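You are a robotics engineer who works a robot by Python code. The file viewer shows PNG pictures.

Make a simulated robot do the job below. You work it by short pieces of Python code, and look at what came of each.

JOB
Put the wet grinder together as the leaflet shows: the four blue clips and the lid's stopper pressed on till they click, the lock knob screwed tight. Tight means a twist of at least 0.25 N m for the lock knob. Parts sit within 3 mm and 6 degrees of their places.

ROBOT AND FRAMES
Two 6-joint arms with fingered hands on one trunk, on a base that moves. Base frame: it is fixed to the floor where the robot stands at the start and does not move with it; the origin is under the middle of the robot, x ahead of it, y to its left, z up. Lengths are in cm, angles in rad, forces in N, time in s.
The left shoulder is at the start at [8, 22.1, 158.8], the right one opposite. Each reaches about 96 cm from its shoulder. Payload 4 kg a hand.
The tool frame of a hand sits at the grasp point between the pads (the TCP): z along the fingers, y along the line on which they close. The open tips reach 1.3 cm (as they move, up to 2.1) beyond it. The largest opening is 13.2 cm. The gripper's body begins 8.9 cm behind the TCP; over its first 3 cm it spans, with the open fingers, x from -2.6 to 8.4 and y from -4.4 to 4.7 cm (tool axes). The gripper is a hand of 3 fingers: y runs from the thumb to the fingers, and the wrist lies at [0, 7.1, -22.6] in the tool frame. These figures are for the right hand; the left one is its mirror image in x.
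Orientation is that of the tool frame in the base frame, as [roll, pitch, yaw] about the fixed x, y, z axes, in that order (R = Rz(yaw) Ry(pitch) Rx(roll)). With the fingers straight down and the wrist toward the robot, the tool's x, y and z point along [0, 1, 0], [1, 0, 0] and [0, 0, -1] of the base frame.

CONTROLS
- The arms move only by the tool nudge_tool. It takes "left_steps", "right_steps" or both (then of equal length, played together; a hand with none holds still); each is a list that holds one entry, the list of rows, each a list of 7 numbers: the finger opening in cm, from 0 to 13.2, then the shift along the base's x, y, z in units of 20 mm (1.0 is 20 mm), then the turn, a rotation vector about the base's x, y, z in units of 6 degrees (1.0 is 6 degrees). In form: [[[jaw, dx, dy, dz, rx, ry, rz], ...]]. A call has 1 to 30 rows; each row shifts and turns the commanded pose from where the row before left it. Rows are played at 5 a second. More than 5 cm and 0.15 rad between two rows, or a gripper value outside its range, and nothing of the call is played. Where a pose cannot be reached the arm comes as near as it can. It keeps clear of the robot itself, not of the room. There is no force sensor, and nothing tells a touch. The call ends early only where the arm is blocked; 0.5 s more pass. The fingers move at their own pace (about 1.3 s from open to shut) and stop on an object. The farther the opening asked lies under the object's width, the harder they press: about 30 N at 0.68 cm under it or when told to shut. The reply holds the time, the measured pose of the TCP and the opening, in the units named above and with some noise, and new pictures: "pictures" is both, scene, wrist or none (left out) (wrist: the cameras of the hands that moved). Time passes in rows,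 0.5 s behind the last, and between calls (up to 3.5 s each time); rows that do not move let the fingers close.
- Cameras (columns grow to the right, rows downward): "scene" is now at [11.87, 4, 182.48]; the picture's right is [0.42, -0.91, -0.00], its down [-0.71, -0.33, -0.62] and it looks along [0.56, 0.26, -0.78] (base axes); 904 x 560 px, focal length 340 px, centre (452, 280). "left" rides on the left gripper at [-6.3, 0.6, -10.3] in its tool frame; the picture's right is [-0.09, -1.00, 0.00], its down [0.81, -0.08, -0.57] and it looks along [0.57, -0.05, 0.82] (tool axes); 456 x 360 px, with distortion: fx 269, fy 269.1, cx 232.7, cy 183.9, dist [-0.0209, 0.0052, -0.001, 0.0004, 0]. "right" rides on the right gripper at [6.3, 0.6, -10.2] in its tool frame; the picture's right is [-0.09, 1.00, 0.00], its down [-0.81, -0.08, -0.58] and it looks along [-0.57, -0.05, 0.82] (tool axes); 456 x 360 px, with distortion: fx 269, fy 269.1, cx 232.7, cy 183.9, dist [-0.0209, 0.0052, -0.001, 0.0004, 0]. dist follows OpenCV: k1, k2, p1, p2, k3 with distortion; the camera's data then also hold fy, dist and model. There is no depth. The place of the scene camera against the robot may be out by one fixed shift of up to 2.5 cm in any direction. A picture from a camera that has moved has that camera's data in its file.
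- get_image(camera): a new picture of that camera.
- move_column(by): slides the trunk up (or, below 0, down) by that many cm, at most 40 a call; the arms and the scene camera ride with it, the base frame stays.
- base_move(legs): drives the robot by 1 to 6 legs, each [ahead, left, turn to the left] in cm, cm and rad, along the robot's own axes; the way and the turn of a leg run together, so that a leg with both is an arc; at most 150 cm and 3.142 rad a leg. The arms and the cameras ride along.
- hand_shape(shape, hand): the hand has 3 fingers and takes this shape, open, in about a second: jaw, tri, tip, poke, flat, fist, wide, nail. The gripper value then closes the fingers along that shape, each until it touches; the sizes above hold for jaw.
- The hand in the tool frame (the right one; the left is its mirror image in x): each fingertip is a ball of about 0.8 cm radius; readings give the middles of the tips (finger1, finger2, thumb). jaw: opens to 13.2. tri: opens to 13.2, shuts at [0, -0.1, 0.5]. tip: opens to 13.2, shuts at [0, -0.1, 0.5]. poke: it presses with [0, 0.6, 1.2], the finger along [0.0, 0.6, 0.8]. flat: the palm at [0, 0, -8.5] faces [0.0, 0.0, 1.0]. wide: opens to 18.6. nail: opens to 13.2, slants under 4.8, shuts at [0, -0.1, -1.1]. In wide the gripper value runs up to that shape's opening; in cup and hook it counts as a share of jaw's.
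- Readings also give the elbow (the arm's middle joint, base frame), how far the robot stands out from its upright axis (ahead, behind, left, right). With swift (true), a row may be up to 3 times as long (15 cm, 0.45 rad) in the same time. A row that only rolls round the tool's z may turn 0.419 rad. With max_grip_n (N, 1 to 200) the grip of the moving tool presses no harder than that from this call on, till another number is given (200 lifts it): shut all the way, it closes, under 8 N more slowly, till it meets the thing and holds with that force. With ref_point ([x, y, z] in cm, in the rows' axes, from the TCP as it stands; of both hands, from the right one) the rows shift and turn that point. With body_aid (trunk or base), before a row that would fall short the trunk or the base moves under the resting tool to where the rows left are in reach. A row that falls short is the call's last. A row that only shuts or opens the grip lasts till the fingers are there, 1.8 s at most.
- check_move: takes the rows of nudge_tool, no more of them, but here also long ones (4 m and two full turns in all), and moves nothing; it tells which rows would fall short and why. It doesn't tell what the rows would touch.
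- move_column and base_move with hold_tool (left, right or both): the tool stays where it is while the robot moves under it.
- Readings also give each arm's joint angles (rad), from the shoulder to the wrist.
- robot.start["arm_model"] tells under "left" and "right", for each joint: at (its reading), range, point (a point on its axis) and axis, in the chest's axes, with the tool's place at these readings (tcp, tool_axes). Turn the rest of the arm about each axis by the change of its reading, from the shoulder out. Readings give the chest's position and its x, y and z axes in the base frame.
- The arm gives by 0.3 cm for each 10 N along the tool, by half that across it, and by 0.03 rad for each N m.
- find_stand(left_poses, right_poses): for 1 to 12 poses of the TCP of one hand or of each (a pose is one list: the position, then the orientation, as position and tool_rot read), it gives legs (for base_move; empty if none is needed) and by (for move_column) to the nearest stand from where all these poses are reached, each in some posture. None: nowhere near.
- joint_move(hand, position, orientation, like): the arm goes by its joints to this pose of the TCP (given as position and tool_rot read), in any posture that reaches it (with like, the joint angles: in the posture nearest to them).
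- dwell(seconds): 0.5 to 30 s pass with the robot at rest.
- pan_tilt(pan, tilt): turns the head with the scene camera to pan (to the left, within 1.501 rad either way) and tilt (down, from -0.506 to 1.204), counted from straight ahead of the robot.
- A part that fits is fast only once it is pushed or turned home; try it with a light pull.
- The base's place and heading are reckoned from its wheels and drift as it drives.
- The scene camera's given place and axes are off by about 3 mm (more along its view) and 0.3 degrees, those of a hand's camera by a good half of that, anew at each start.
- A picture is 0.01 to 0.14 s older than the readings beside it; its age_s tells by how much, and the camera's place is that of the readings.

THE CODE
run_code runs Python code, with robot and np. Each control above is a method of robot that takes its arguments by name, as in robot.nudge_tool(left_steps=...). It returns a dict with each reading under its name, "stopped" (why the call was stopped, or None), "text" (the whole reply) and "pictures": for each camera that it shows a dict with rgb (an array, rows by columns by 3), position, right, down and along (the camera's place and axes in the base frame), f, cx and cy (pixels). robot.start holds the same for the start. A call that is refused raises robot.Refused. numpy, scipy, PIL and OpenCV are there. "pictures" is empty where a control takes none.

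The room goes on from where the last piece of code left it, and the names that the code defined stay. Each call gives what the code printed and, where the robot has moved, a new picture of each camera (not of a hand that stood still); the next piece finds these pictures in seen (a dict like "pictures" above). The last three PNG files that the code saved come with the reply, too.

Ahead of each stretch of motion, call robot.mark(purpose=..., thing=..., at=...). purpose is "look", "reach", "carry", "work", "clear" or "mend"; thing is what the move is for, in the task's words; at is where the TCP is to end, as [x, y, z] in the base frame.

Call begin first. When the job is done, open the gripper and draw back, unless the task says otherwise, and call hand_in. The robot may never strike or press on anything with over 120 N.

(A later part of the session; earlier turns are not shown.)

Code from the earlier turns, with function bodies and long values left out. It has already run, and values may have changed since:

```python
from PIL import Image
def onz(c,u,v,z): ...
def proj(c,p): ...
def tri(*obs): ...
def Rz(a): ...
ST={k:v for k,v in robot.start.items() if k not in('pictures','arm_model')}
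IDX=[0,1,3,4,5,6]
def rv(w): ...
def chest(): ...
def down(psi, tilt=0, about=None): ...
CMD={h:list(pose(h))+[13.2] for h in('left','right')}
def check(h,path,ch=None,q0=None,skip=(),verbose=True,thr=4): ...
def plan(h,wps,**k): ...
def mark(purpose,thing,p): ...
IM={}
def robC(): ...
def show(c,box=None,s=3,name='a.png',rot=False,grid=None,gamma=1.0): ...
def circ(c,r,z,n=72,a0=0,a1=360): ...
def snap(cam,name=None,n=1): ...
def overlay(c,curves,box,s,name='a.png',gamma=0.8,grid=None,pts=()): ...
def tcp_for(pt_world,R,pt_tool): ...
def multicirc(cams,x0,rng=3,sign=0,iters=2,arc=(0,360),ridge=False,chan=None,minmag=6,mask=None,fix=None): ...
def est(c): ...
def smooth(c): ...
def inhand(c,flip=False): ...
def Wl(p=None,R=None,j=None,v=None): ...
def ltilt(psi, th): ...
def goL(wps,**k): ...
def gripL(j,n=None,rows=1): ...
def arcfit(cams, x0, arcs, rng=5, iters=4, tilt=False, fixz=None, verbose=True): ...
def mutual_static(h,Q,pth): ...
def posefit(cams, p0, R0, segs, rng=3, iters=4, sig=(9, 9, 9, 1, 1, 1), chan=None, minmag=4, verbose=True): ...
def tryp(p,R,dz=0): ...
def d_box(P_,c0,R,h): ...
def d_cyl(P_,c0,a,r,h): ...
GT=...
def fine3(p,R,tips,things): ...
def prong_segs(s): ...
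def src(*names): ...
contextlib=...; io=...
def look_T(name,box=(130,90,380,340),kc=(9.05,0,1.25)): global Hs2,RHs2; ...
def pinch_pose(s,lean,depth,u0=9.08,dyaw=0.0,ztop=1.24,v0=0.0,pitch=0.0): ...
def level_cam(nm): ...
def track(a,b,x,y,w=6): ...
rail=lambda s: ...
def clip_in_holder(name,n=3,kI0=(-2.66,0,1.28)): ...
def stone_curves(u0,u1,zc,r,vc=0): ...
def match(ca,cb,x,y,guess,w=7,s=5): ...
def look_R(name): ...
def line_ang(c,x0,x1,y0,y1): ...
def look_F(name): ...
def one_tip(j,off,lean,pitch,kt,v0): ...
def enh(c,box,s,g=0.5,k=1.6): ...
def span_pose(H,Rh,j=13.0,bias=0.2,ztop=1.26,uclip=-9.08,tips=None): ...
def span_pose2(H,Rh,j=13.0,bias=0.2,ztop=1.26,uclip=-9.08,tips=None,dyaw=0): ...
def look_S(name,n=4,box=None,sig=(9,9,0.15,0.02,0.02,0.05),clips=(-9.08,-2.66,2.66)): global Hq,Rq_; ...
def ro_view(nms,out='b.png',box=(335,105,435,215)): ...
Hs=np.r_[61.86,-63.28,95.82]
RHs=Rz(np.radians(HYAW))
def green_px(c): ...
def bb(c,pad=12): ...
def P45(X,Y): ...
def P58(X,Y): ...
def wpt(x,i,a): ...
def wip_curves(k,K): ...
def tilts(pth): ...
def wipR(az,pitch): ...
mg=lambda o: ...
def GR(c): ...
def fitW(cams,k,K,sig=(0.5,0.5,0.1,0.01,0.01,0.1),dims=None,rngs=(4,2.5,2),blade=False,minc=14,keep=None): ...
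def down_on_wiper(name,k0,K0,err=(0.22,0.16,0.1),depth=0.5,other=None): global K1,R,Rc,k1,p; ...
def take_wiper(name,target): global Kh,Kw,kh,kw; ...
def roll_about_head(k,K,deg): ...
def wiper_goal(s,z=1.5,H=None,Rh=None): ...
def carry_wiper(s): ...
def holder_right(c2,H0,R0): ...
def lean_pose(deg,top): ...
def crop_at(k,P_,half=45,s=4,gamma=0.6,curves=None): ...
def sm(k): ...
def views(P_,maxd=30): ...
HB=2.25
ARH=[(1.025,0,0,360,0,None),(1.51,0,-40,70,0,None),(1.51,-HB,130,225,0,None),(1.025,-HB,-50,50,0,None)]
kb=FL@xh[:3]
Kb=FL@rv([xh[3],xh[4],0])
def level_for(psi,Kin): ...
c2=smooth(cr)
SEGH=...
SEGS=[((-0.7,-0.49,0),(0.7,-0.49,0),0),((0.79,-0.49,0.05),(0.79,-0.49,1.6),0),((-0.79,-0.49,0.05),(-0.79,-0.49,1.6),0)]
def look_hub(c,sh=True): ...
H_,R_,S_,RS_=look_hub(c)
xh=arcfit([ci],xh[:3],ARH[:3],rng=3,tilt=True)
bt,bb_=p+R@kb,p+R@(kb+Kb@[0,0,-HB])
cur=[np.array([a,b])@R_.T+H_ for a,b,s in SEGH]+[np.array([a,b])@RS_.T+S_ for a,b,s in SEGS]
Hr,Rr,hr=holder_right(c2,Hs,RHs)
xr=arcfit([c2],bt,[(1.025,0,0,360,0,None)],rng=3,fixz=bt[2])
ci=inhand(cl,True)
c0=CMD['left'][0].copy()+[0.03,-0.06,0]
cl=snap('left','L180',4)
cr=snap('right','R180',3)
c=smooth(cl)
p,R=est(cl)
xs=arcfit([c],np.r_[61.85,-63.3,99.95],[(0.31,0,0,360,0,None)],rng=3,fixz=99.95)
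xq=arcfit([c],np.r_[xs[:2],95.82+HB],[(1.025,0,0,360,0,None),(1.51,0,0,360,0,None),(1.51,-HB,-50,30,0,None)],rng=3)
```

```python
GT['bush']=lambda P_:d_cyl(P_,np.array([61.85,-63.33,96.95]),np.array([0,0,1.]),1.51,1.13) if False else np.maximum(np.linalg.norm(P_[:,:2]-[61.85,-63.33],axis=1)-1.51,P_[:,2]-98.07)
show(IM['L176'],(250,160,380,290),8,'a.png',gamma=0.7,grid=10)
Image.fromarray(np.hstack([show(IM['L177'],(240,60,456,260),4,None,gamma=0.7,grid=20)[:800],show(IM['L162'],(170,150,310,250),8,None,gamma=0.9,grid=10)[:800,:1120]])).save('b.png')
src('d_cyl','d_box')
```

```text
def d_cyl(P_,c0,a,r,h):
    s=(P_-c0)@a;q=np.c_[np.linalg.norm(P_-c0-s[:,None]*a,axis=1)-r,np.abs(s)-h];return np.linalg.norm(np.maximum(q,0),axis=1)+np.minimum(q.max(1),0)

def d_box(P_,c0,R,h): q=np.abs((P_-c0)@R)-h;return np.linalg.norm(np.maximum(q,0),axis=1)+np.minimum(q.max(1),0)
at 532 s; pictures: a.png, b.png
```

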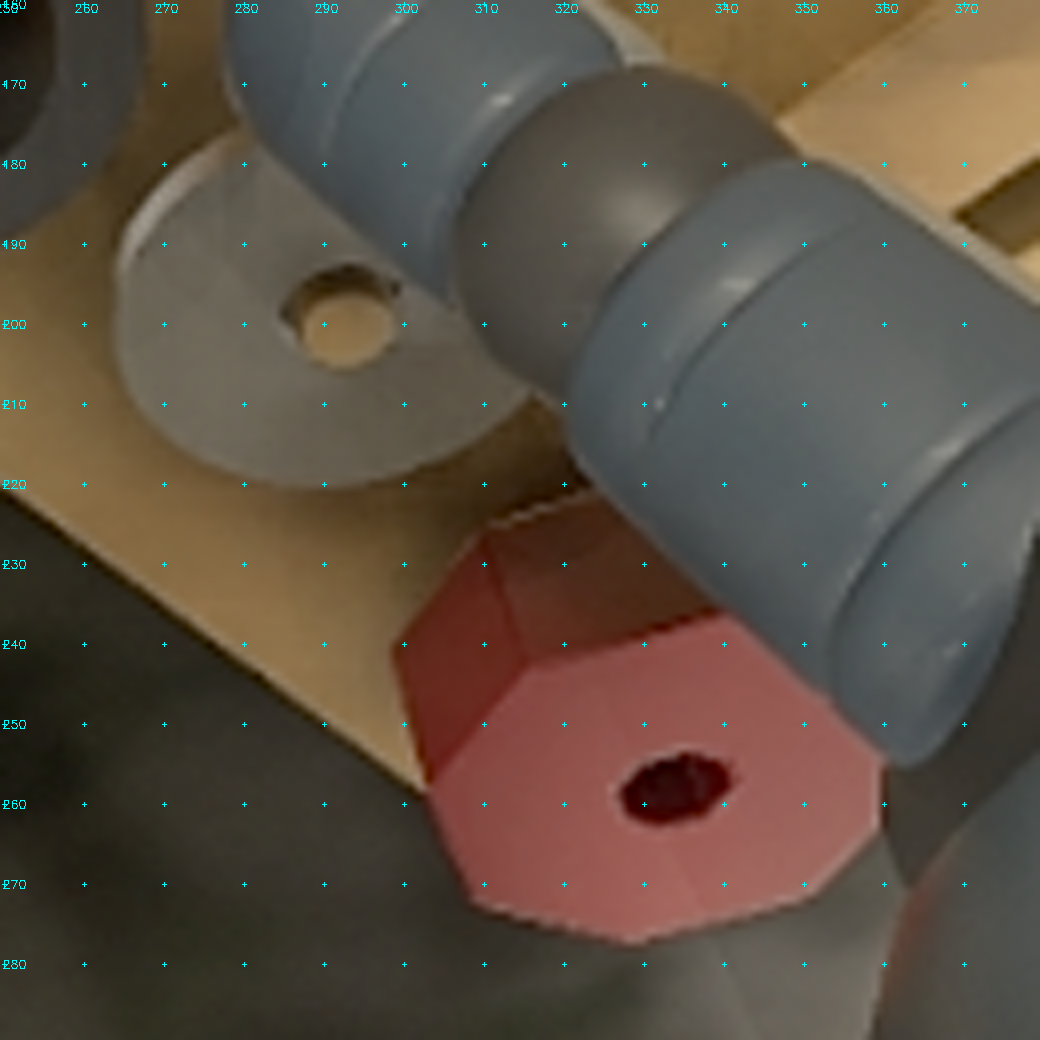

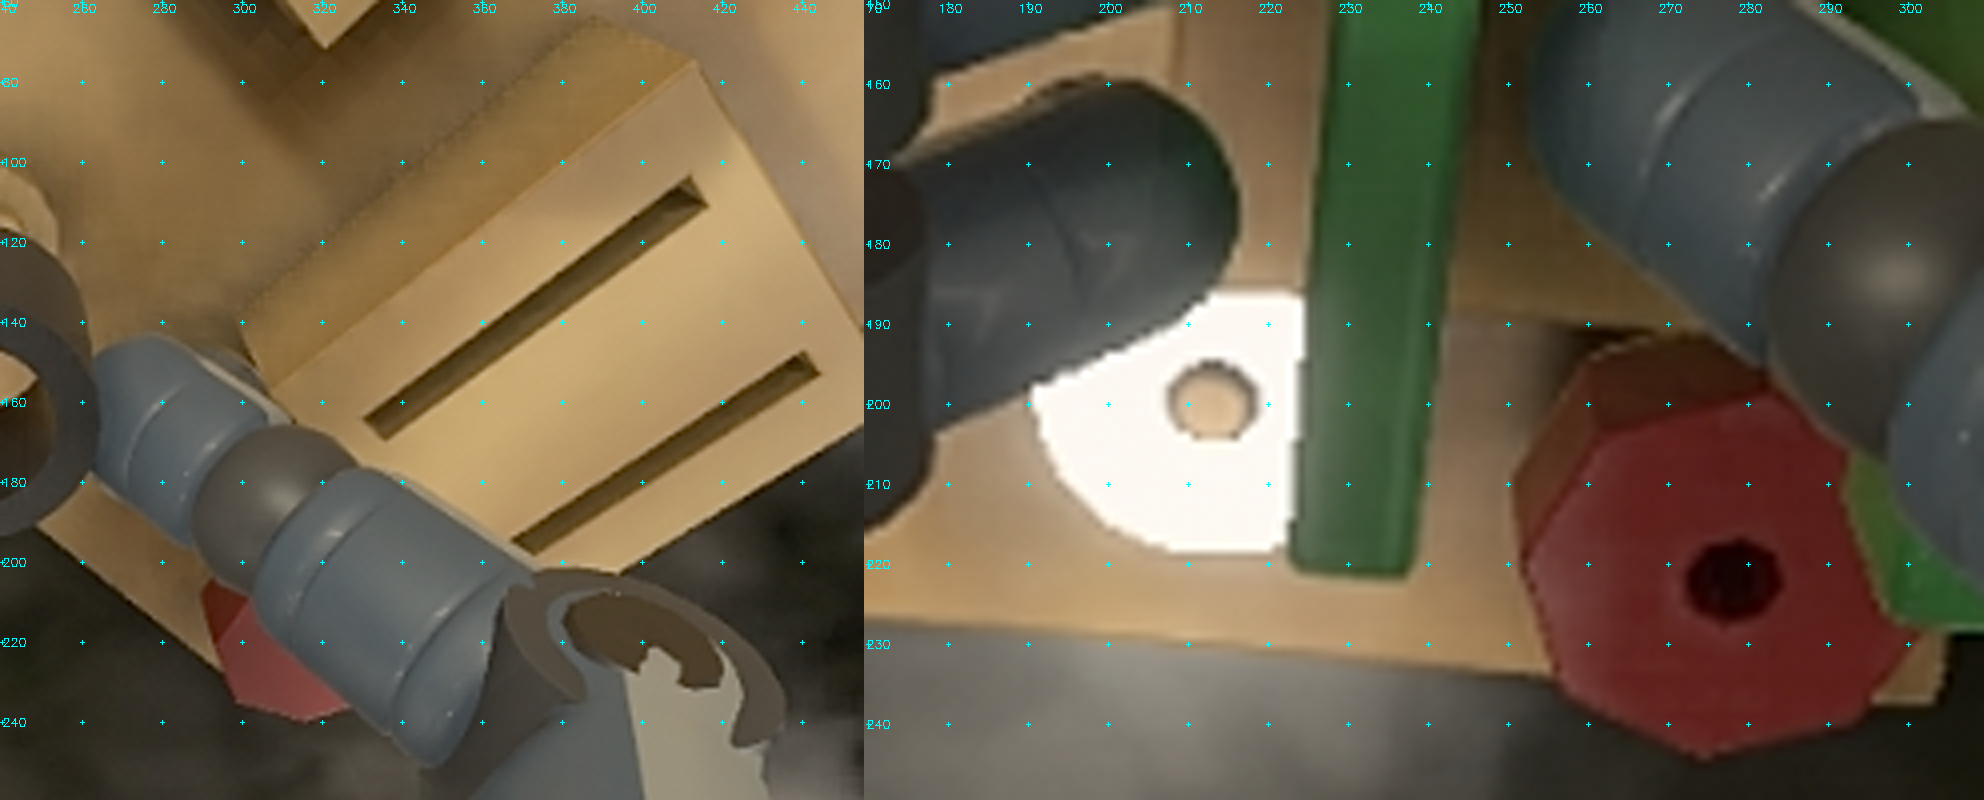

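```python
cA,cB,cC_,cD,cE,cF=[sm(k) for k in('L175','L176','L177','L162','L168','L169')]
print('knob hole',tri((cA,321.5,224.5),(cB,333.8,258),(cD,278,222),(cE,223,203.3)))
print('washer hole',tri((cB,292,199),(cD,213,199.7),(sm('L53'),345.2,262.7)),tri((cB,292,199),(cD,213,199.7)))
print('block far-left top',tri((cA,416,76.5),(cC_,413,74.5),(cE,157.5,74.5),(cF,146.5,71)))
for z in(84.0,84.1): print(z,'near-left top',onz(cC_,307.5,155.5,z),'far-left',onz(cC_,413,74.5,z),'near-right (L169)',onz(cF,256,188.5,z),onz(cE,249,176,z))
print('block foot',onz(cC_,299,138,81.55),onz(cC_,390,63,81.55))
zk=84.0
kc=[(315.3,242.7),(303,257.8),(308.5,272),(328.5,277.3),(350.3,271.5),(359.7,262.5),(339.5,236)]
Pk=np.array([onz(cB,u,v,zk) for u,v in kc]);kc0=onz(cB,333.8,258,zk);print(kc0,np.linalg.norm(Pk-kc0,axis=1),np.degrees(np.arctan2(*(Pk-kc0)[:,[1,0]].T)))
for h in(1.4,1.6,1.8,2.0,2.2): print(h,proj(cB,Pk[:2]-[0,0,h]).round(1).tolist())
for z in(82.5,82.7,82.9):
    w0=onz(cB,292,199,z)
    xo=multicirc([cB],np.r_[w0,1.6],rng=3,arc=(130,260),fix={2:z});xi=multicirc([cB],np.r_[w0,0.42],rng=1.5,fix={2:z})
```

```text
knob hole (array([49.85, -5.3 , 83.68]), [0.09, 0.07, 0.06, 0.04])
washer hole (array([50.67, -0.65, 82.66]), [0.04, 0.0, 0.04]) (array([50.64, -0.66, 82.64]), [0.02, 0.02])
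block far-left top (array([58.97, -0.27, 84.09]), [0.08, 0.06, 0.04, 0.1])
84.0 near-left top [52.69 -0.14 84.  ] far-left [59.06 -0.34 84.  ] near-right (L169) [52.29 -6.99 84.  ] [52.39 -7.04 84.  ]
84.1 near-left top [52.71 -0.08 84.1 ] far-left [59.03 -0.28 84.1 ] near-right (L169) [52.34 -6.98 84.1 ] [52.42 -7.03 84.1 ]
block foot [52.66 -0.19 81.55] [59.11 -0.33 81.55]
[49.95 -4.99 84.  ] [1.9  1.86 1.86 1.87 1.86 1.74 1.87] [  88.36  131.95  178.25 -134.96  -91.41  -61.43   45.58]
1.4 [[309.6, 225.6], [298.3, 240.4]]
1.6 [[308.8, 223.3], [297.7, 238.2]]
1.8 [[308.1, 221.1], [297.1, 235.9]]
2.0 [[307.3, 219.0], [296.5, 233.7]]
2.2 [[306.6, 216.8], [295.9, 231.5]]
circle [50.58 -0.8  82.5   1.64] n [90] med 0.11
circle [50.59 -0.79 82.5   0.44] n [80] med 0.24
circle [50.66 -0.65 82.7   1.61] n [90] med 0.10
circle [50.66 -0.64 82.7   0.43] n [80] med 0.24
circle [50.74 -0.5  82.9   1.59] n [90] med 0.11
circle [50.74 -0.49 82.9   0.43] n [80] med 0.23
at 532 s; pictures: none, as the robot has not moved
```

```python
WA=np.array([50.65,-0.66,82.66]);KN=np.array([49.88,-5.22,83.8])
def d_oct(P_,k,az,R_=1.91,h=1.45):
    a=np.radians(az+22.5+45*np.arange(8));n=np.stack([np.cos(a),np.sin(a)],1)
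    q=np.c_[((P_[:,:2]-k[:2])@n.T).max(1)-R_*np.cos(np.pi/8),np.abs(P_[:,2]-k[2]+h/2)-h/2]
    return np.linalg.norm(np.maximum(q,0),axis=1)+np.minimum(q.max(1),0)
Rblk=Rz(np.radians(-1.8));BLK=np.array([52.7,-0.13,82.8])+Rblk@[3.17,-3.43,0]
BT={'knob':lambda P_:d_oct(P_,KN,-1),'block':lambda P_:d_box(P_,BLK,Rblk,[3.17,3.43,1.3]),'peg':lambda P_:d_cyl(P_,np.array([50.8,4.06,82.2]),np.array([0,0,1.]),1.3,0.7),'rack':lambda P_:d_box(P_,np.array([57.2,11.2,82.5]),np.eye(3),[1.7,7.3,1.0])}
def tips_at(j): a=(j+1.6)/2;return np.array([[-1.22,a,0.51],[1.22,a,0.51],[0,-a-0.1,0.38]])
res=[]
for psi in range(0,360,3):
    R_=down(psi)
    for x0 in np.arange(-0.7,0.71,0.1):
        for y0 in(-0.1,0,0.1):
            p_=tcp_for(WA-[0,0,0.15],R_,[x0,y0,0.45]);f=fine3(p_,R_,tips_at(3.6),BT)
            wa=fine3(p_,R_,tips_at(3.6),{'w':lambda P_:d_cyl(P_,WA-[0,0,0.15],np.array([0,0,1.]),1.61,0.15)})['w'][0]
            res.append((min(min(v[0] for v in f.values()),wa+0.1),psi,round(x0,1),y0,wa,f))
res.sort(key=lambda r:-r[0]);seen_=set()
for r in res:
    key=(r[1]//12,r[2])
    if key in seen_: continue
    seen_.add(key);print(r)
    if len(seen_)>22: break
```

```text
(0.38, 207, np.float64(0.7), -0.1, 0.28, {'knob': (0.5, 'f+', 4), 'block': (0.48, 'th', 0), 'peg': (1.35, 'th', 0), 'rack': (1.99, 'th', 8)})
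(0.36, 207, np.float64(0.6), -0.1, 0.26, {'knob': (0.4, 'f+', 4), 'block': (0.38, 'th', 0), 'peg': (1.45, 'th', 0), 'rack': (2.04, 'th', 8)})
(0.31, 207, np.float64(0.5), 0, 0.29, {'knob': (0.31, 'f+', 4), 'block': (0.34, 'th', 0), 'peg': (1.56, 'th', 0), 'rack': (2.0, 'th', 8)})
(0.3, 201, np.float64(0.7), 0, 0.24, {'knob': (0.87, 'f+', 5), 'block': (0.3, 'th', 0), 'peg': (1.65, 'th', 0), 'rack': (2.08, 'th', 8)})
(0.24, 201, np.float64(0.6), 0.1, 0.17, {'knob': (0.77, 'f+', 5), 'block': (0.24, 'th', 0), 'peg': (1.78, 'th', 0), 'rack': (2.08, 'th', 8)})
(0.21, 207, np.float64(0.4), 0, 0.32, {'knob': (0.21, 'f+', 4), 'block': (0.26, 'th', 0), 'peg': (1.66, 'th', 0), 'rack': (2.05, 'th', 8)})
(0.15, 201, np.float64(0.5), 0.1, 0.19, {'knob': (0.67, 'f+', 5), 'block': (0.15, 'th', 0), 'peg': (1.87, 'th', 0), 'rack': (2.14, 'th', 8)})
(0.12, 207, np.float64(0.3), 0.1, 0.25, {'knob': (0.12, 'f+', 5), 'block': (0.22, 'th', 0), 'peg': (1.77, 'th', 0), 'rack': (2.02, 'th', 8)})
(0.06, 201, np.float64(0.4), 0.1, 0.22, {'knob': (0.57, 'f+', 5), 'block': (0.06, 'th', 0), 'peg': (1.97, 'th', 0), 'rack': (2.21, 'th', 8)})
(0.03, 207, np.float64(0.2), -0.1, 0.2, {'knob': (0.03, 'f+', 4), 'block': (0.03, 'th', 0), 'peg': (1.85, 'th', 0), 'rack': (2.23, 'th', 8)})
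(-0.03, 201, np.float64(0.3), 0.1, 0.25, {'knob': (0.47, 'f+', 5), 'block': (-0.03, 'th', 0), 'peg': (2.07, 'th', 0), 'rack': (2.28, 'th', 8)})
(-0.04, 216, np.float64(0.7), 0, 0.24, {'knob': (-0.04, 'f+', 5), 'block': (0.85, 'th', 0), 'peg': (0.92, 'th', 1), 'rack': (1.85, 'th', 8)})
(-0.07, 207, np.float64(0.1), -0.1, 0.19, {'knob': (-0.07, 'f+', 3), 'block': (-0.05, 'th', 0), 'peg': (1.95, 'th', 0), 'rack': (2.28, 'th', 8)})
(-0.12, 201, np.float64(0.2), 0.1, 0.29, {'knob': (0.37, 'f+', 4), 'block': (-0.12, 'th', 0), 'peg': (2.16, 'th', 0), 'rack': (2.35, 'th', 8)})
(-0.12, 216, np.float64(0.6), 0, 0.26, {'knob': (-0.12, 'f+', 5), 'block': (0.76, 'th', 0), 'peg': (1.02, 'th', 1), 'rack': (1.86, 'th', 8)})
(-0.17, 207, np.float64(-0.0), -0.1, 0.19, {'knob': (-0.17, 'f+', 3), 'block': (-0.14, 'th', 0), 'peg': (2.05, 'th', 0), 'rack': (2.34, 'th', 8)})
(-0.18, 189, np.float64(0.7), 0.1, 0.14, {'knob': (1.43, 'f+', 0), 'block': (-0.18, 'th', 0), 'peg': (2.24, 'f-', 0), 'rack': (2.6, 'th', 6)})
(-0.19, 45, np.float64(-0.1), -0.1, 0.19, {'knob': (0.01, 'th', 5), 'block': (-0.19, 'f-', 0), 'peg': (-0.18, 'f+', 2), 'rack': (1.95, 'f-', 6)})
(-0.22, 42, np.float64(-0.3), -0.1, 0.21, {'knob': (0.37, 'th', 5), 'block': (-0.19, 'f-', 0), 'peg': (-0.22, 'f+', 2), 'rack': (2.0, 'f-', 6)})
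(-0.22, 201, np.float64(0.1), 0.1, 0.33, {'knob': (0.27, 'f+', 4), 'block': (-0.22, 'th', 0), 'peg': (2.26, 'th', 0), 'rack': (2.42, 'th', 8)})
(-0.22, 216, np.float64(0.5), 0, 0.29, {'knob': (-0.22, 'f+', 4), 'block': (0.67, 'th', 0), 'peg': (1.12, 'th', 1), 'rack': (1.87, 'th', 8)})
(-0.23, 36, np.float64(-0.6), -0.1, 0.26, {'knob': (1.0, 'th', 6), 'block': (-0.23, 'f-', 0), 'peg': (-0.2, 'f+', 1), 'rack': (1.93, 'f+', 6)})
(-0.25, 39, np.float64(-0.5), -0.1, 0.24, {'knob': (0.74, 'th', 6), 'block': (-0.17, 'f-', 0), 'peg': (-0.25, 'f+', 2), 'rack': (2.05, 'f-', 6)})
at 532 s; pictures: none, as the robot has not moved
```

```python
for psi in(180,195,200,206,212):
    print(psi,[tryp(WA+[0,0,dz],down(psi)) for dz in(0.3,3.5)],[tryp(WA+[0,0,0.3],down(psi),d_) for d_ in(-5,5)])
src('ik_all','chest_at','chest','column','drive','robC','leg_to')
```

```text
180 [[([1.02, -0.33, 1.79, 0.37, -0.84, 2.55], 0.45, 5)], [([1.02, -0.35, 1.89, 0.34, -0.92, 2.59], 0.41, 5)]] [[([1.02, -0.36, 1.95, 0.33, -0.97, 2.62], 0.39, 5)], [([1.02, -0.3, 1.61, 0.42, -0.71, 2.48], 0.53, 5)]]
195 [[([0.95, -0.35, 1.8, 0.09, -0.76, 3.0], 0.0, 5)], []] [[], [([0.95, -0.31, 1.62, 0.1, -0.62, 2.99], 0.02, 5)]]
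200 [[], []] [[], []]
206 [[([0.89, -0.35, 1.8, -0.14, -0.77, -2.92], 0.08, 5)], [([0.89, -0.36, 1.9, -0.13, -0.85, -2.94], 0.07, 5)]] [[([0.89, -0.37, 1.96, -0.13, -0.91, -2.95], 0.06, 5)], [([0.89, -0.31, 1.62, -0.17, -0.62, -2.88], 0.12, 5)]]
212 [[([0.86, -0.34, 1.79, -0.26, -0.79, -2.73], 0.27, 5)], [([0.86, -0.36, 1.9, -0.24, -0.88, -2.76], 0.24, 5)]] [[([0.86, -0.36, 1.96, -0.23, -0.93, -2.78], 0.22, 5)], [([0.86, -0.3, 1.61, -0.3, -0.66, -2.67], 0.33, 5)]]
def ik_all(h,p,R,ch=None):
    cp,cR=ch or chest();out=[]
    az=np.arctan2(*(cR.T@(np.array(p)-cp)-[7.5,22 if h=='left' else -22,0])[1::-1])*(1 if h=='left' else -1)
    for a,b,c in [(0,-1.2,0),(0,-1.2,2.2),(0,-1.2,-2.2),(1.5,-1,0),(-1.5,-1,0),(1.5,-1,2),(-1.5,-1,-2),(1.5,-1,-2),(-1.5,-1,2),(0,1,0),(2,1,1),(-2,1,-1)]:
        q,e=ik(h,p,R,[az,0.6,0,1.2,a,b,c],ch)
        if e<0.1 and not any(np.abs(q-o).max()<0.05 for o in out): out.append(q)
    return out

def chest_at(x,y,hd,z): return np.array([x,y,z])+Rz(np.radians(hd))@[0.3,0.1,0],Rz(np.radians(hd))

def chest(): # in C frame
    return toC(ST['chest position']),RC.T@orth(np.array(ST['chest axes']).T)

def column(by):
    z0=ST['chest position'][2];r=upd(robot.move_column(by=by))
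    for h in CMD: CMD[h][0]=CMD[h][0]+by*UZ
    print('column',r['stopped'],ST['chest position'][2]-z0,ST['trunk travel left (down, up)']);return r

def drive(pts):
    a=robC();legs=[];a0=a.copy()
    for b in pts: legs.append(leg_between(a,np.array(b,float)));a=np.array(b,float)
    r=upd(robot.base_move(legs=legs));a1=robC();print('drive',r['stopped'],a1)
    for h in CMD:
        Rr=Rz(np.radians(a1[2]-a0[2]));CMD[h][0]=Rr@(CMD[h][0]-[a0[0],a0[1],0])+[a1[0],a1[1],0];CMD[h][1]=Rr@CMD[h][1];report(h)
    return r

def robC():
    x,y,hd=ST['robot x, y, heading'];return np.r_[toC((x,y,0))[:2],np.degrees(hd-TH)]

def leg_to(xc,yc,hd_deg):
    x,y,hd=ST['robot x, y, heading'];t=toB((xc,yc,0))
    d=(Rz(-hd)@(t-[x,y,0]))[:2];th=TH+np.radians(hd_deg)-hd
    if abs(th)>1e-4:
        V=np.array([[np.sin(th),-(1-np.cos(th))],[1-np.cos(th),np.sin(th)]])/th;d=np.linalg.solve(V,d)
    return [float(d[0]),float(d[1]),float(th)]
at 532 s; pictures: none, as the robot has not moved
```

```python
print({k:v for k,v in ST.items() if 'stand' in k or 'robot' in k or 'trunk' in k or 'chest' in k});print(robC(),chest())
cs=snap('scene','S180',2);show(cs,(330,330,700,560),4,'a.png',gamma=0.7,grid=20);print(cs['position'])
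```

```text
{'trunk travel left (down, up)': [-75.2, 8.8], 'robot x, y, heading': [20.48, -14.26, 0.281], 'stands out': [79.2, 29.0, 30.7, 41.3], 'chest position': [20.76, -14.13, 149.85], 'chest axes': [[0.9611, 0.2761, -0.0029], [-0.2761, 0.9611, 0.0006], [0.003, 0.0002, 1.0]]}
[  2.2  -24.86 -34.  ] (array([  2.48, -24.99, 149.85]), array([[ 0.83,  0.56,  0.  ],
       [-0.56,  0.83, -0.  ],
       [-0.  ,  0.  ,  1.  ]]))
[ 12.15 -31.62 173.18]
at 532 s; pictures: a.png
```

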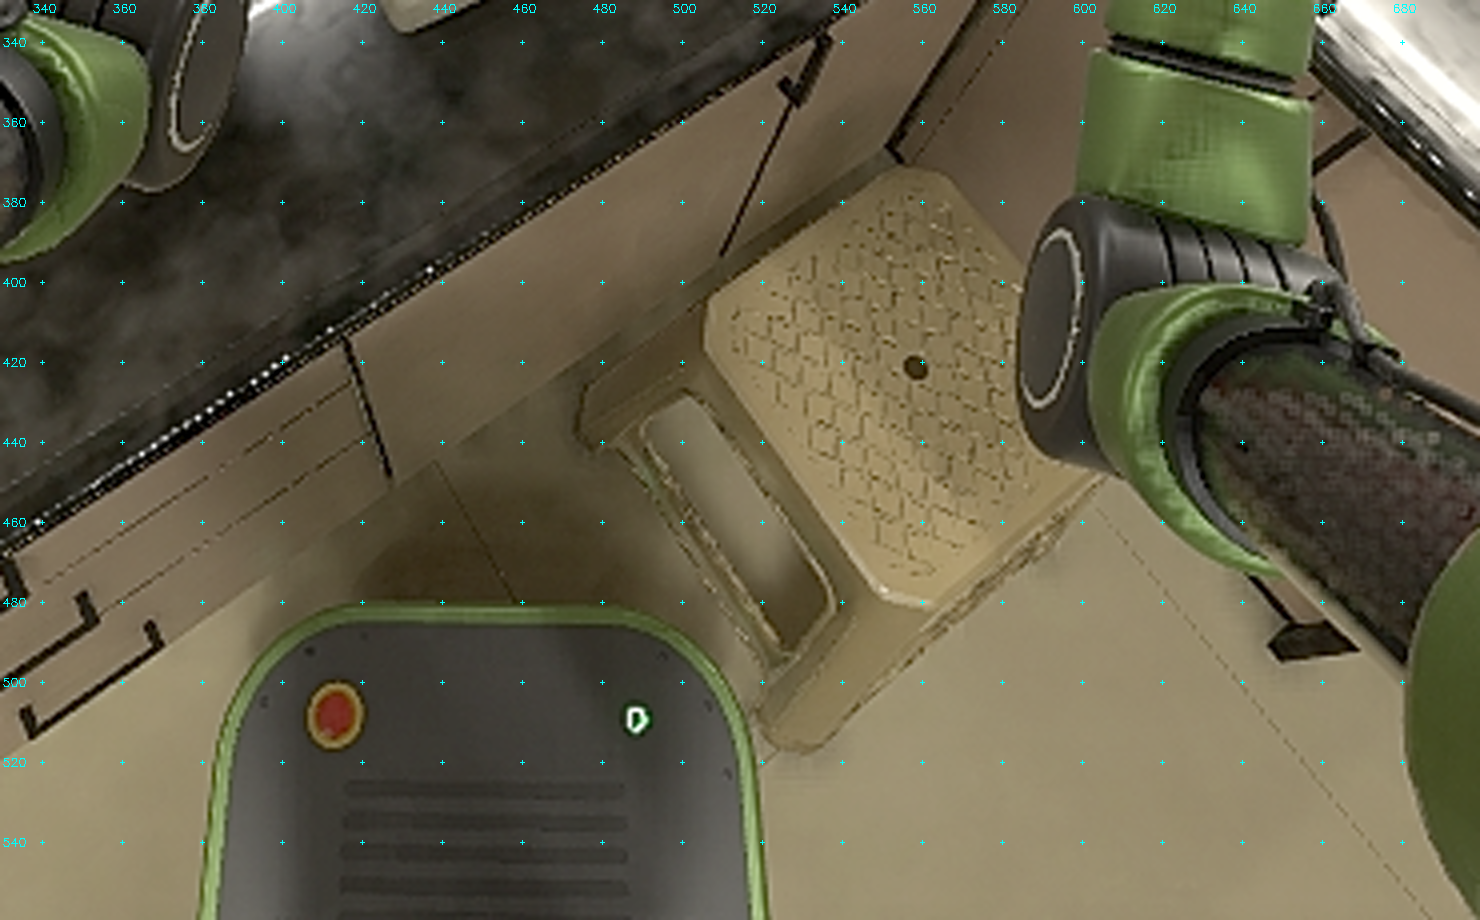

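```python
for nm,u,v,z in(('stool foot far',476,441,0),('stool foot near',519,511,0),('stool foot near2',533,517,0),('stool top a',506,412,22),('stool top b',551,479,22),('door foot',427,449,10),('handle low',370,490,30),('handle low',370,490,25),('handle mid',354,485,50)):
    print(nm,onz(cs,u,v,z))
a=robC();Rr_=Rz(np.radians(a[2]))
for z in(15,22,30):
    P_=np.array([onz(cs,u,v,z) for u,v in((379,558),(381,530),(386,503),(398,488),(418,480),(450,479),(485,481),(503,488),(515,503),(520,530),(521,558))])
    print(z,((P_-[a[0],a[1],0])@Rr_)[:,:2].round(1).tolist(),'maxX',P_[:,0].max().round(1),'minY',P_[:,1].min().round(1))
```

```text
stool foot far [ 31.27 -57.92   0.  ]
stool foot near [ -0.69 -56.89   0.  ]
stool foot near2 [ -5.55 -60.38  -0.  ]
stool top a [ 30.84 -71.95  22.  ]
stool top b [  1.85 -70.56  22.  ]
door foot [ 39.51 -36.83  10.  ]
handle low [ 36.22 -12.24  30.  ]
handle low [ 37.06 -11.56  25.  ]
handle mid [ 36.85 -11.4   50.  ]
15 [[1.2, 26.4], [9.3, 26.7], [17.8, 25.8], [22.8, 21.5], [25.5, 13.7], [25.9, 0.9], [25.2, -13.2], [22.8, -20.2], [17.8, -24.5], [9.3, -25.4], [1.2, -24.9]] maxX 33.1 minY -55.1
22 [[1.7, 25.2], [9.4, 25.5], [17.5, 24.6], [22.3, 20.6], [24.9, 13.1], [25.3, 0.8], [24.6, -12.6], [22.3, -19.3], [17.5, -23.4], [9.4, -24.3], [1.7, -23.8]] maxX 32.2 minY -54.1
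30 [[2.2, 23.9], [9.6, 24.1], [17.2, 23.3], [21.8, 19.5], [24.3, 12.4], [24.6, 0.8], [23.9, -12.0], [21.8, -18.3], [17.2, -22.2], [9.6, -23.0], [2.2, -22.5]] maxX 31.1 minY -52.9
at 532 s; pictures: none, as the robot has not moved
```

```python
def Rw(psi,pit,rol=0): return down(psi)@rv([0,np.radians(pit),0])@rv([np.radians(rol),0,0])
for psi in(190,195,200):
    for pit in(-10,-5,0,5,10):
        R_=Rw(psi,pit);print(psi,pit,[(o[0][5],o[0][4]) for o in tryp(WA+[0,0,0.3],R_)],'A,B,th z',((tips_at(3.2)[[1,0,2]]-[0,0,0.45])@R_.T)[:,2].round(2))
for rol in(-3,3): print(rol,[(o[0][5],o[0][4]) for o in tryp(WA+[0,0,0.3],Rw(190,0,rol))])
```

```text
190 -10 [] A,B,th z [-0.27  0.15  0.07]
190 -5 [(2.97, -0.75)] A,B,th z [-0.17  0.05  0.07]
190 0 [(2.85, -0.77)] A,B,th z [-0.06 -0.06  0.07]
190 5 [(2.74, -0.82)] A,B,th z [ 0.05 -0.17  0.07]
190 10 [(2.65, -0.87)] A,B,th z [ 0.15 -0.27  0.07]
195 -10 [(-3.0, -0.76)] A,B,th z [-0.27  0.15  0.07]
195 -5 [] A,B,th z [-0.17  0.05  0.07]
195 0 [(3.0, -0.76)] A,B,th z [-0.06 -0.06  0.07]
195 5 [(2.88, -0.78)] A,B,th z [ 0.05 -0.17  0.07]
195 10 [(2.78, -0.82)] A,B,th z [ 0.15 -0.27  0.07]
200 -10 [(-2.86, -0.8)] A,B,th z [-0.27  0.15  0.07]
200 -5 [(-2.98, -0.77)] A,B,th z [-0.17  0.05  0.07]
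200 0 [] A,B,th z [-0.06 -0.06  0.07]
200 5 [] A,B,th z [ 0.05 -0.17  0.07]
200 10 [(2.91, -0.78)] A,B,th z [ 0.15 -0.27  0.07]
-3 [(2.88, -0.84)]
3 [(2.81, -0.71)]
at 532 s; pictures: none, as the robot has not moved
```

```python
res=[]
for psi,pit in((192,0),(195,4),(197,7),(199,9),(201,11)):
    R_=Rw(psi,pit);q7=tryp(WA+[0,0,0.3],R_)
    for x0 in(0.6,0.7,0.8,0.9,1.0):
        best=None
        for j in(3.3,3.5,3.7):
            for y0 in(-0.15,-0.1,-0.05,0,0.05,0.1):
                p_=tcp_for(WA-[0,0,0.08],R_,[x0,y0,0.45]);T_=p_+tips_at(j)@R_.T;p_[2]+=max(0,82.45-T_[:,2].min());T_=p_+tips_at(j)@R_.T
                f=fine3(p_,R_,tips_at(j),BT);wa=(np.linalg.norm(T_[:,:2]-WA[:2],axis=1)-2.41).min()
                sc=min(min(v[0] for v in f.values()),wa+0.05)
                if best is None or sc>best[0]: best=(round(sc,2),j,y0,round(wa,2),f['knob'][0],f['block'][0],T_[:,2].round(2).tolist())
        print(psi,pit,q7[0][0][5] if q7 else None,x0,best)
```

```text
192 0 2.91 0.6 (-0.13, 3.7, 0.1, np.float64(0.21), 1.21, -0.13, [82.52, 82.52, 82.65])
192 0 2.91 0.7 (-0.03, 3.7, 0.1, np.float64(0.19), 1.3, -0.03, [82.52, 82.52, 82.65])
192 0 2.91 0.8 (0.06, 3.7, 0.1, np.float64(0.17), 1.4, 0.06, [82.52, 82.52, 82.65])
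192 0 2.91 0.9 (0.16, 3.7, 0.1, np.float64(0.16), 1.5, 0.16, [82.52, 82.52, 82.65])
192 0 2.91 1.0 (0.24, 3.7, 0.05, np.float64(0.2), 1.61, 0.24, [82.52, 82.52, 82.65])
195 4 2.91 0.6 (0.01, 3.7, 0.1, np.float64(0.21), 1.07, 0.01, [82.45, 82.62, 82.66])
195 4 2.91 0.7 (0.1, 3.7, 0.1, np.float64(0.19), 1.16, 0.1, [82.45, 82.62, 82.66])
195 4 2.91 0.8 (0.2, 3.7, 0.1, np.float64(0.17), 1.26, 0.2, [82.45, 82.62, 82.66])
195 4 2.91 0.9 (np.float64(0.26), 3.7, 0.05, np.float64(0.21), 1.37, 0.28, [82.45, 82.62, 82.66])
195 4 2.91 1.0 (np.float64(0.35), 3.7, -0.05, np.float64(0.3), 1.48, 0.35, [82.45, 82.62, 82.66])
197 7 2.9 0.6 (0.1, 3.7, 0.1, np.float64(0.21), 0.98, 0.1, [82.45, 82.75, 82.73])
197 7 2.9 0.7 (0.19, 3.7, 0.1, np.float64(0.19), 1.07, 0.19, [82.45, 82.75, 82.73])
197 7 2.9 0.8 (0.27, 3.7, 0.05, np.float64(0.22), 1.18, 0.27, [82.45, 82.75, 82.73])
197 7 2.9 0.9 (0.33, 3.7, -0.05, np.float64(0.31), 1.28, 0.33, [82.45, 82.75, 82.73])
197 7 2.9 1.0 (np.float64(0.4), 3.7, -0.1, np.float64(0.35), 1.39, 0.41, [82.45, 82.75, 82.73])
199 9 2.91 0.6 (0.18, 3.7, 0.1, np.float64(0.21), 0.89, 0.18, [82.45, 82.83, 82.77])
199 9 2.91 0.7 (0.26, 3.7, 0.05, np.float64(0.24), 0.99, 0.26, [82.45, 82.83, 82.77])
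199 9 2.91 0.8 (np.float64(0.32), 3.7, 0, np.float64(0.27), 1.09, 0.33, [82.45, 82.83, 82.77])
199 9 2.91 0.9 (0.39, 3.7, -0.1, np.float64(0.36), 1.19, 0.39, [82.45, 82.83, 82.77])
199 9 2.91 1.0 (np.float64(0.43), 3.7, -0.15, np.float64(0.38), 1.29, 0.46, [82.45, 82.83, 82.77])
201 11 2.92 0.6 (np.float64(0.26), 3.7, 0.1, np.float64(0.21), 0.8, 0.27, [82.45, 82.92, 82.81])
201 11 2.92 0.7 (0.32, 3.7, 0, np.float64(0.29), 0.9, 0.32, [82.45, 82.92, 82.81])
201 11 2.92 0.8 (np.float64(0.37), 3.7, -0.05, np.float64(0.32), 1.0, 0.39, [82.45, 82.92, 82.81])
201 11 2.92 0.9 (np.float64(0.41), 3.7, -0.1, np.float64(0.36), 1.09, 0.46, [82.45, 82.92, 82.81])
201 11 2.92 1.0 (np.float64(0.42), 3.7, -0.15, np.float64(0.37), 1.19, 0.53, [82.45, 82.92, 82.81])
at 532 s; pictures: none, as the robot has not moved
```

```python
Rwa=Rw(197,7);PWA=np.array([0.8,0.03,0.45])
pw=tcp_for(WA-[0,0,0.08],Rwa,PWA);T_=pw+tips_at(3.7)@Rwa.T;pw[2]+=82.45-T_[:,2].min();print(pw,(WA-pw)@Rwa)
hov=pw+[0,0,3.2]-[0.2,0.15,0]
c0=CMD['left'][0].copy();R0=CMD['left'][1].copy()
wl=[Wl(c0+[0,0,3.5],None,3.5,2.5),Wl((61.3,-58,107),ltilt(88,-3),3.5),Wl((60.5,-46,108.5),ltilt(105,-4),3.7),Wl((58.5,-21,108.5),ltilt(150,0),3.7),Wl(hov+[1,-3,8],Rw(188,7),3.7),Wl(hov,Rwa,3.7,2.0)]
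pth=plan('left',wl);Q,e,w=check('left',pth,thr=5);print(mutual_static('left',Q,pth));print(Q[:,IDX][::2].round(2))
```

```text
[50.43  0.16 83.1 ] [0.79 0.03 0.55]
left rows 27 ikerr 0.00@16 margins [0.78 0.79 0.28 2.34 0.44 0.07] maxdq 0.18 qend [ 1.08 -0.36  1.9   0.28 -0.88  2.89] {'shaft': (0.2, 'tip', 0), 'gdrum': (3.0, 'tip', 4), 'cup': (3.9, 'tip', 14), 'wipers': (1.1, 'tip', 26), 'clips': (3.4, 'tip', 26), 'counter': (4.1, 'tip', 26)}
(np.float64(14.6), 'wrist', 'tip', 1)
[[-0.25  0.72  0.9   0.52 -1.18  2.18]
 [-0.24  0.68  1.06  0.5  -1.29  2.23]
 [-0.19  0.54  1.42  0.46 -1.42  2.36]
 [-0.12  0.39  1.7   0.39 -1.5   2.51]
 [-0.03  0.26  1.91  0.32 -1.54  2.63]
 [ 0.09  0.14  2.07  0.27 -1.56  2.75]
 [ 0.23  0.05  2.2   0.23 -1.57  2.84]
 [ 0.39 -0.05  2.27  0.2  -1.54  2.91]
 [ 0.57 -0.19  2.28  0.21 -1.41  2.93]
 [ 0.76 -0.3   2.23  0.24 -1.26  2.93]
 [ 0.95 -0.35  2.14  0.26 -1.13  2.93]
 [ 1.03 -0.36  2.04  0.28 -1.02  2.89]
 [ 1.07 -0.36  1.94  0.28 -0.92  2.89]
 [ 1.08 -0.36  1.9   0.28 -0.88  2.89]]
at 532 s; pictures: none, as the robot has not moved
```

```python
wl=[Wl(c0+[0,0,3.5],None,3.5,2.5),Wl((61.3,-58,107),ltilt(87,-3),3.5),Wl((60.5,-46,108.5),ltilt(100,-4),3.7),Wl((58.5,-21,108.5),ltilt(138,0),3.7),Wl(hov+[1,-3,8],Rw(182,7),3.7),Wl(hov,Rwa,3.7,2.0)]
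mark('reach','grey steel washer',pw)
goL(wl,skip=('shaft',),minclr=0.8)
cl=snap('left','L181',4);cr=snap('right','R181',3);c=smooth(cl);p,R=est(cl);print(ST['left_joint angles'],cl['tips'])
oc=lambda k,az,z=0,R_=1.91:np.array([[k[0]+R_*np.cos(np.radians(az+45*i)),k[1]+R_*np.sin(np.radians(az+45*i)),k[2]+z] for i in range(9)])
blk=np.array([[-3.17,3.43,1.3],[3.17,3.43,1.3],[3.17,-3.43,1.3],[-3.17,-3.43,1.3],[-3.17,3.43,1.3],[-3.17,3.43,-1.25]])@Rblk.T+BLK
overlay(c,[circ(WA,1.61,WA[2]),circ(WA,0.43,WA[2]),oc(KN,-1),blk],(120,40,400,290),4,'a.png',gamma=0.8,grid=20);
```

```text
left rows 27 ikerr 0.00@24 margins [0.78 0.79 0.3  2.34 0.39 0.11] maxdq 0.17 qend [ 1.08 -0.36  1.9   0.28 -0.88  2.89] {'gdrum': (3.0, 'tip', 4), 'cup': (3.8, 'tip', 14), 'wipers': (1.1, 'tip', 26), 'clips': (3.4, 'tip', 26)}
left at [50.59  0.33 86.35] err [0.36 0.32 0.05] rot [ 0.16 -0.1  -0.23] jaw 3.85 t 538.2
[1.093, -0.353, 0.0, 1.899, 0.293, -0.888, 2.873] [[-1.15  2.73  0.52]
 [ 1.15  2.62  0.46]
 [ 0.   -2.86  0.33]]
at 538 s; pictures: scene, left, a.png
```

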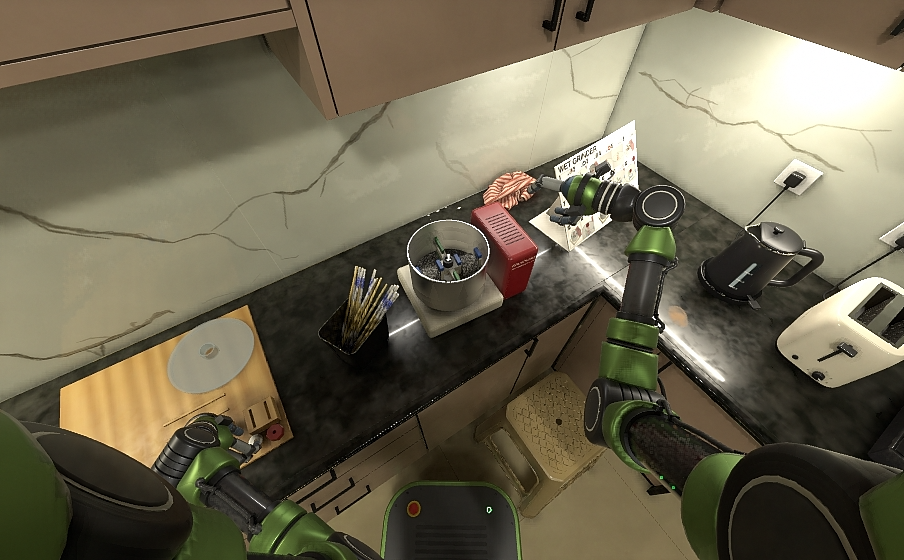

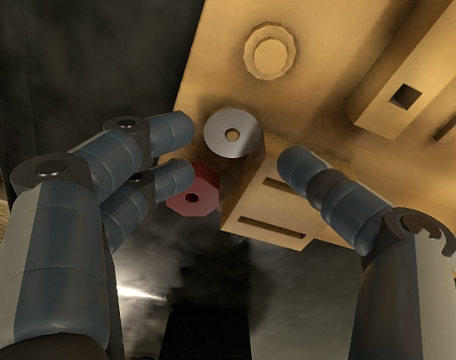

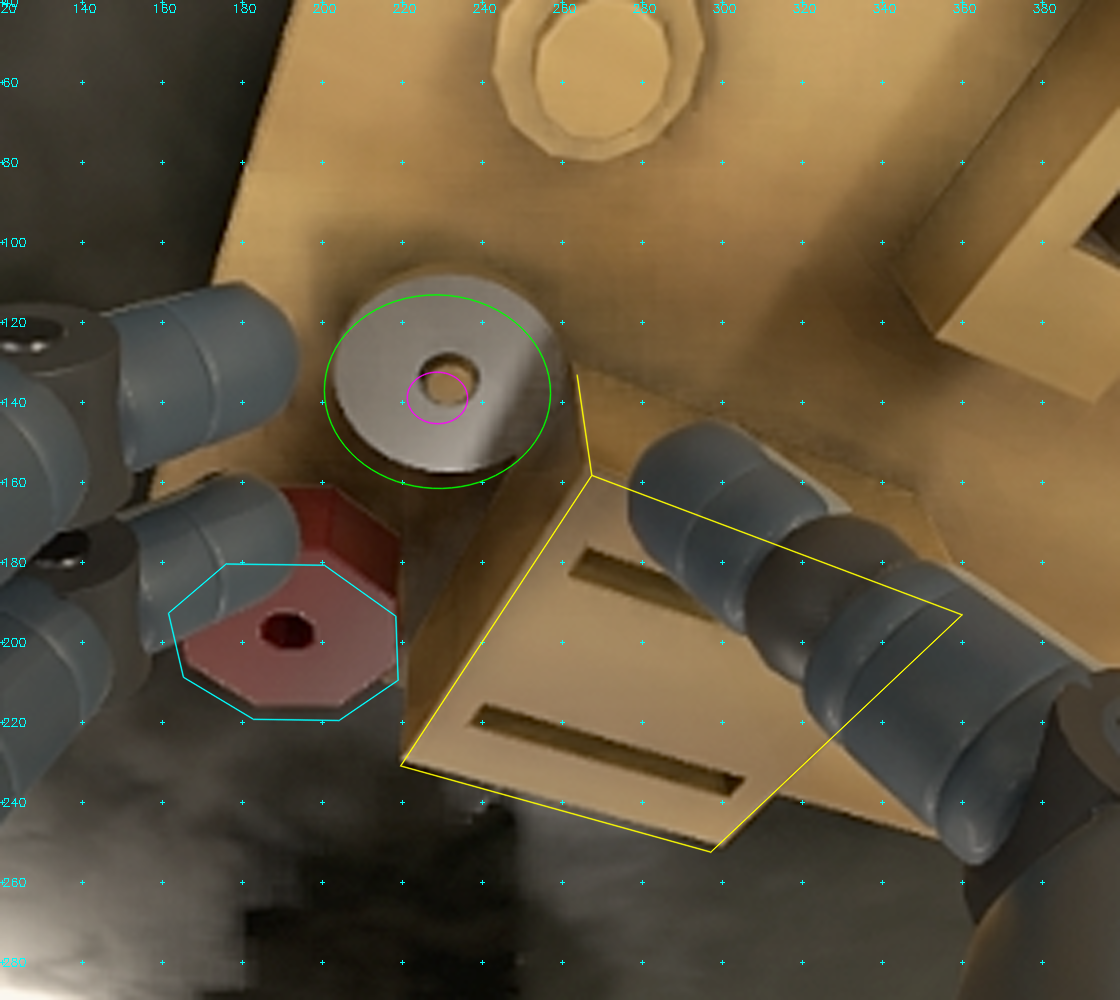

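```python
cG=c
w0=onz(cG,232,133,82.6)
for z in(82.3,82.5,82.7):
    with contextlib.redirect_stdout(io.StringIO()):
        xg=multicirc([cG],np.r_[onz(cG,232,133,z),1.58],rng=2,fix={2:z},sign=0,arc=(130,350));xb_=multicirc([cB],np.r_[onz(cB,292,199,z),1.6],rng=3,arc=(130,260),fix={2:z})
        xd=multicirc([cD],np.r_[onz(cD,213,199.7,z),1.6],rng=3,arc=(100,200),fix={2:z});x88=multicirc([sm('L88')],np.r_[onz(sm('L88'),376.5,7,z),1.6],rng=4,fix={2:z})
    print(z,'L181',xg,'L176',xb_,'L162',xd,'L88',x88)
Image.fromarray(np.hstack([show(cG,(195,100,275,170),10,None,gamma=0.8,grid=10),show(cG,(160,150,240,220),10,None,gamma=0.8,grid=10)])).save('a.png')
Image.fromarray(np.hstack([show(cA,(230,60,456,260),4,None,gamma=0.8,grid=20),show(cG,(200,100,380,300),4,None,gamma=0.7,grid=20)])).save('b.png')
```

```text
82.3 L181 [50.76 -0.53 82.3   1.65] L176 [50.51 -0.94 82.3   1.67] L162 [50.39 -0.57 82.3   1.56] L88 [50.27 -0.71 82.3   1.66]
82.5 L181 [50.72 -0.41 82.5   1.62] L176 [50.58 -0.8  82.5   1.64] L162 [50.5  -0.58 82.5   1.54] L88 [50.36 -0.72 82.5   1.64]
82.7 L181 [50.68 -0.29 82.7   1.6 ] L176 [50.66 -0.65 82.7   1.61] L162 [50.6  -0.6  82.7   1.52] L88 [50.45 -0.73 82.7   1.61]
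at 538 s; pictures: a.png, b.png
```

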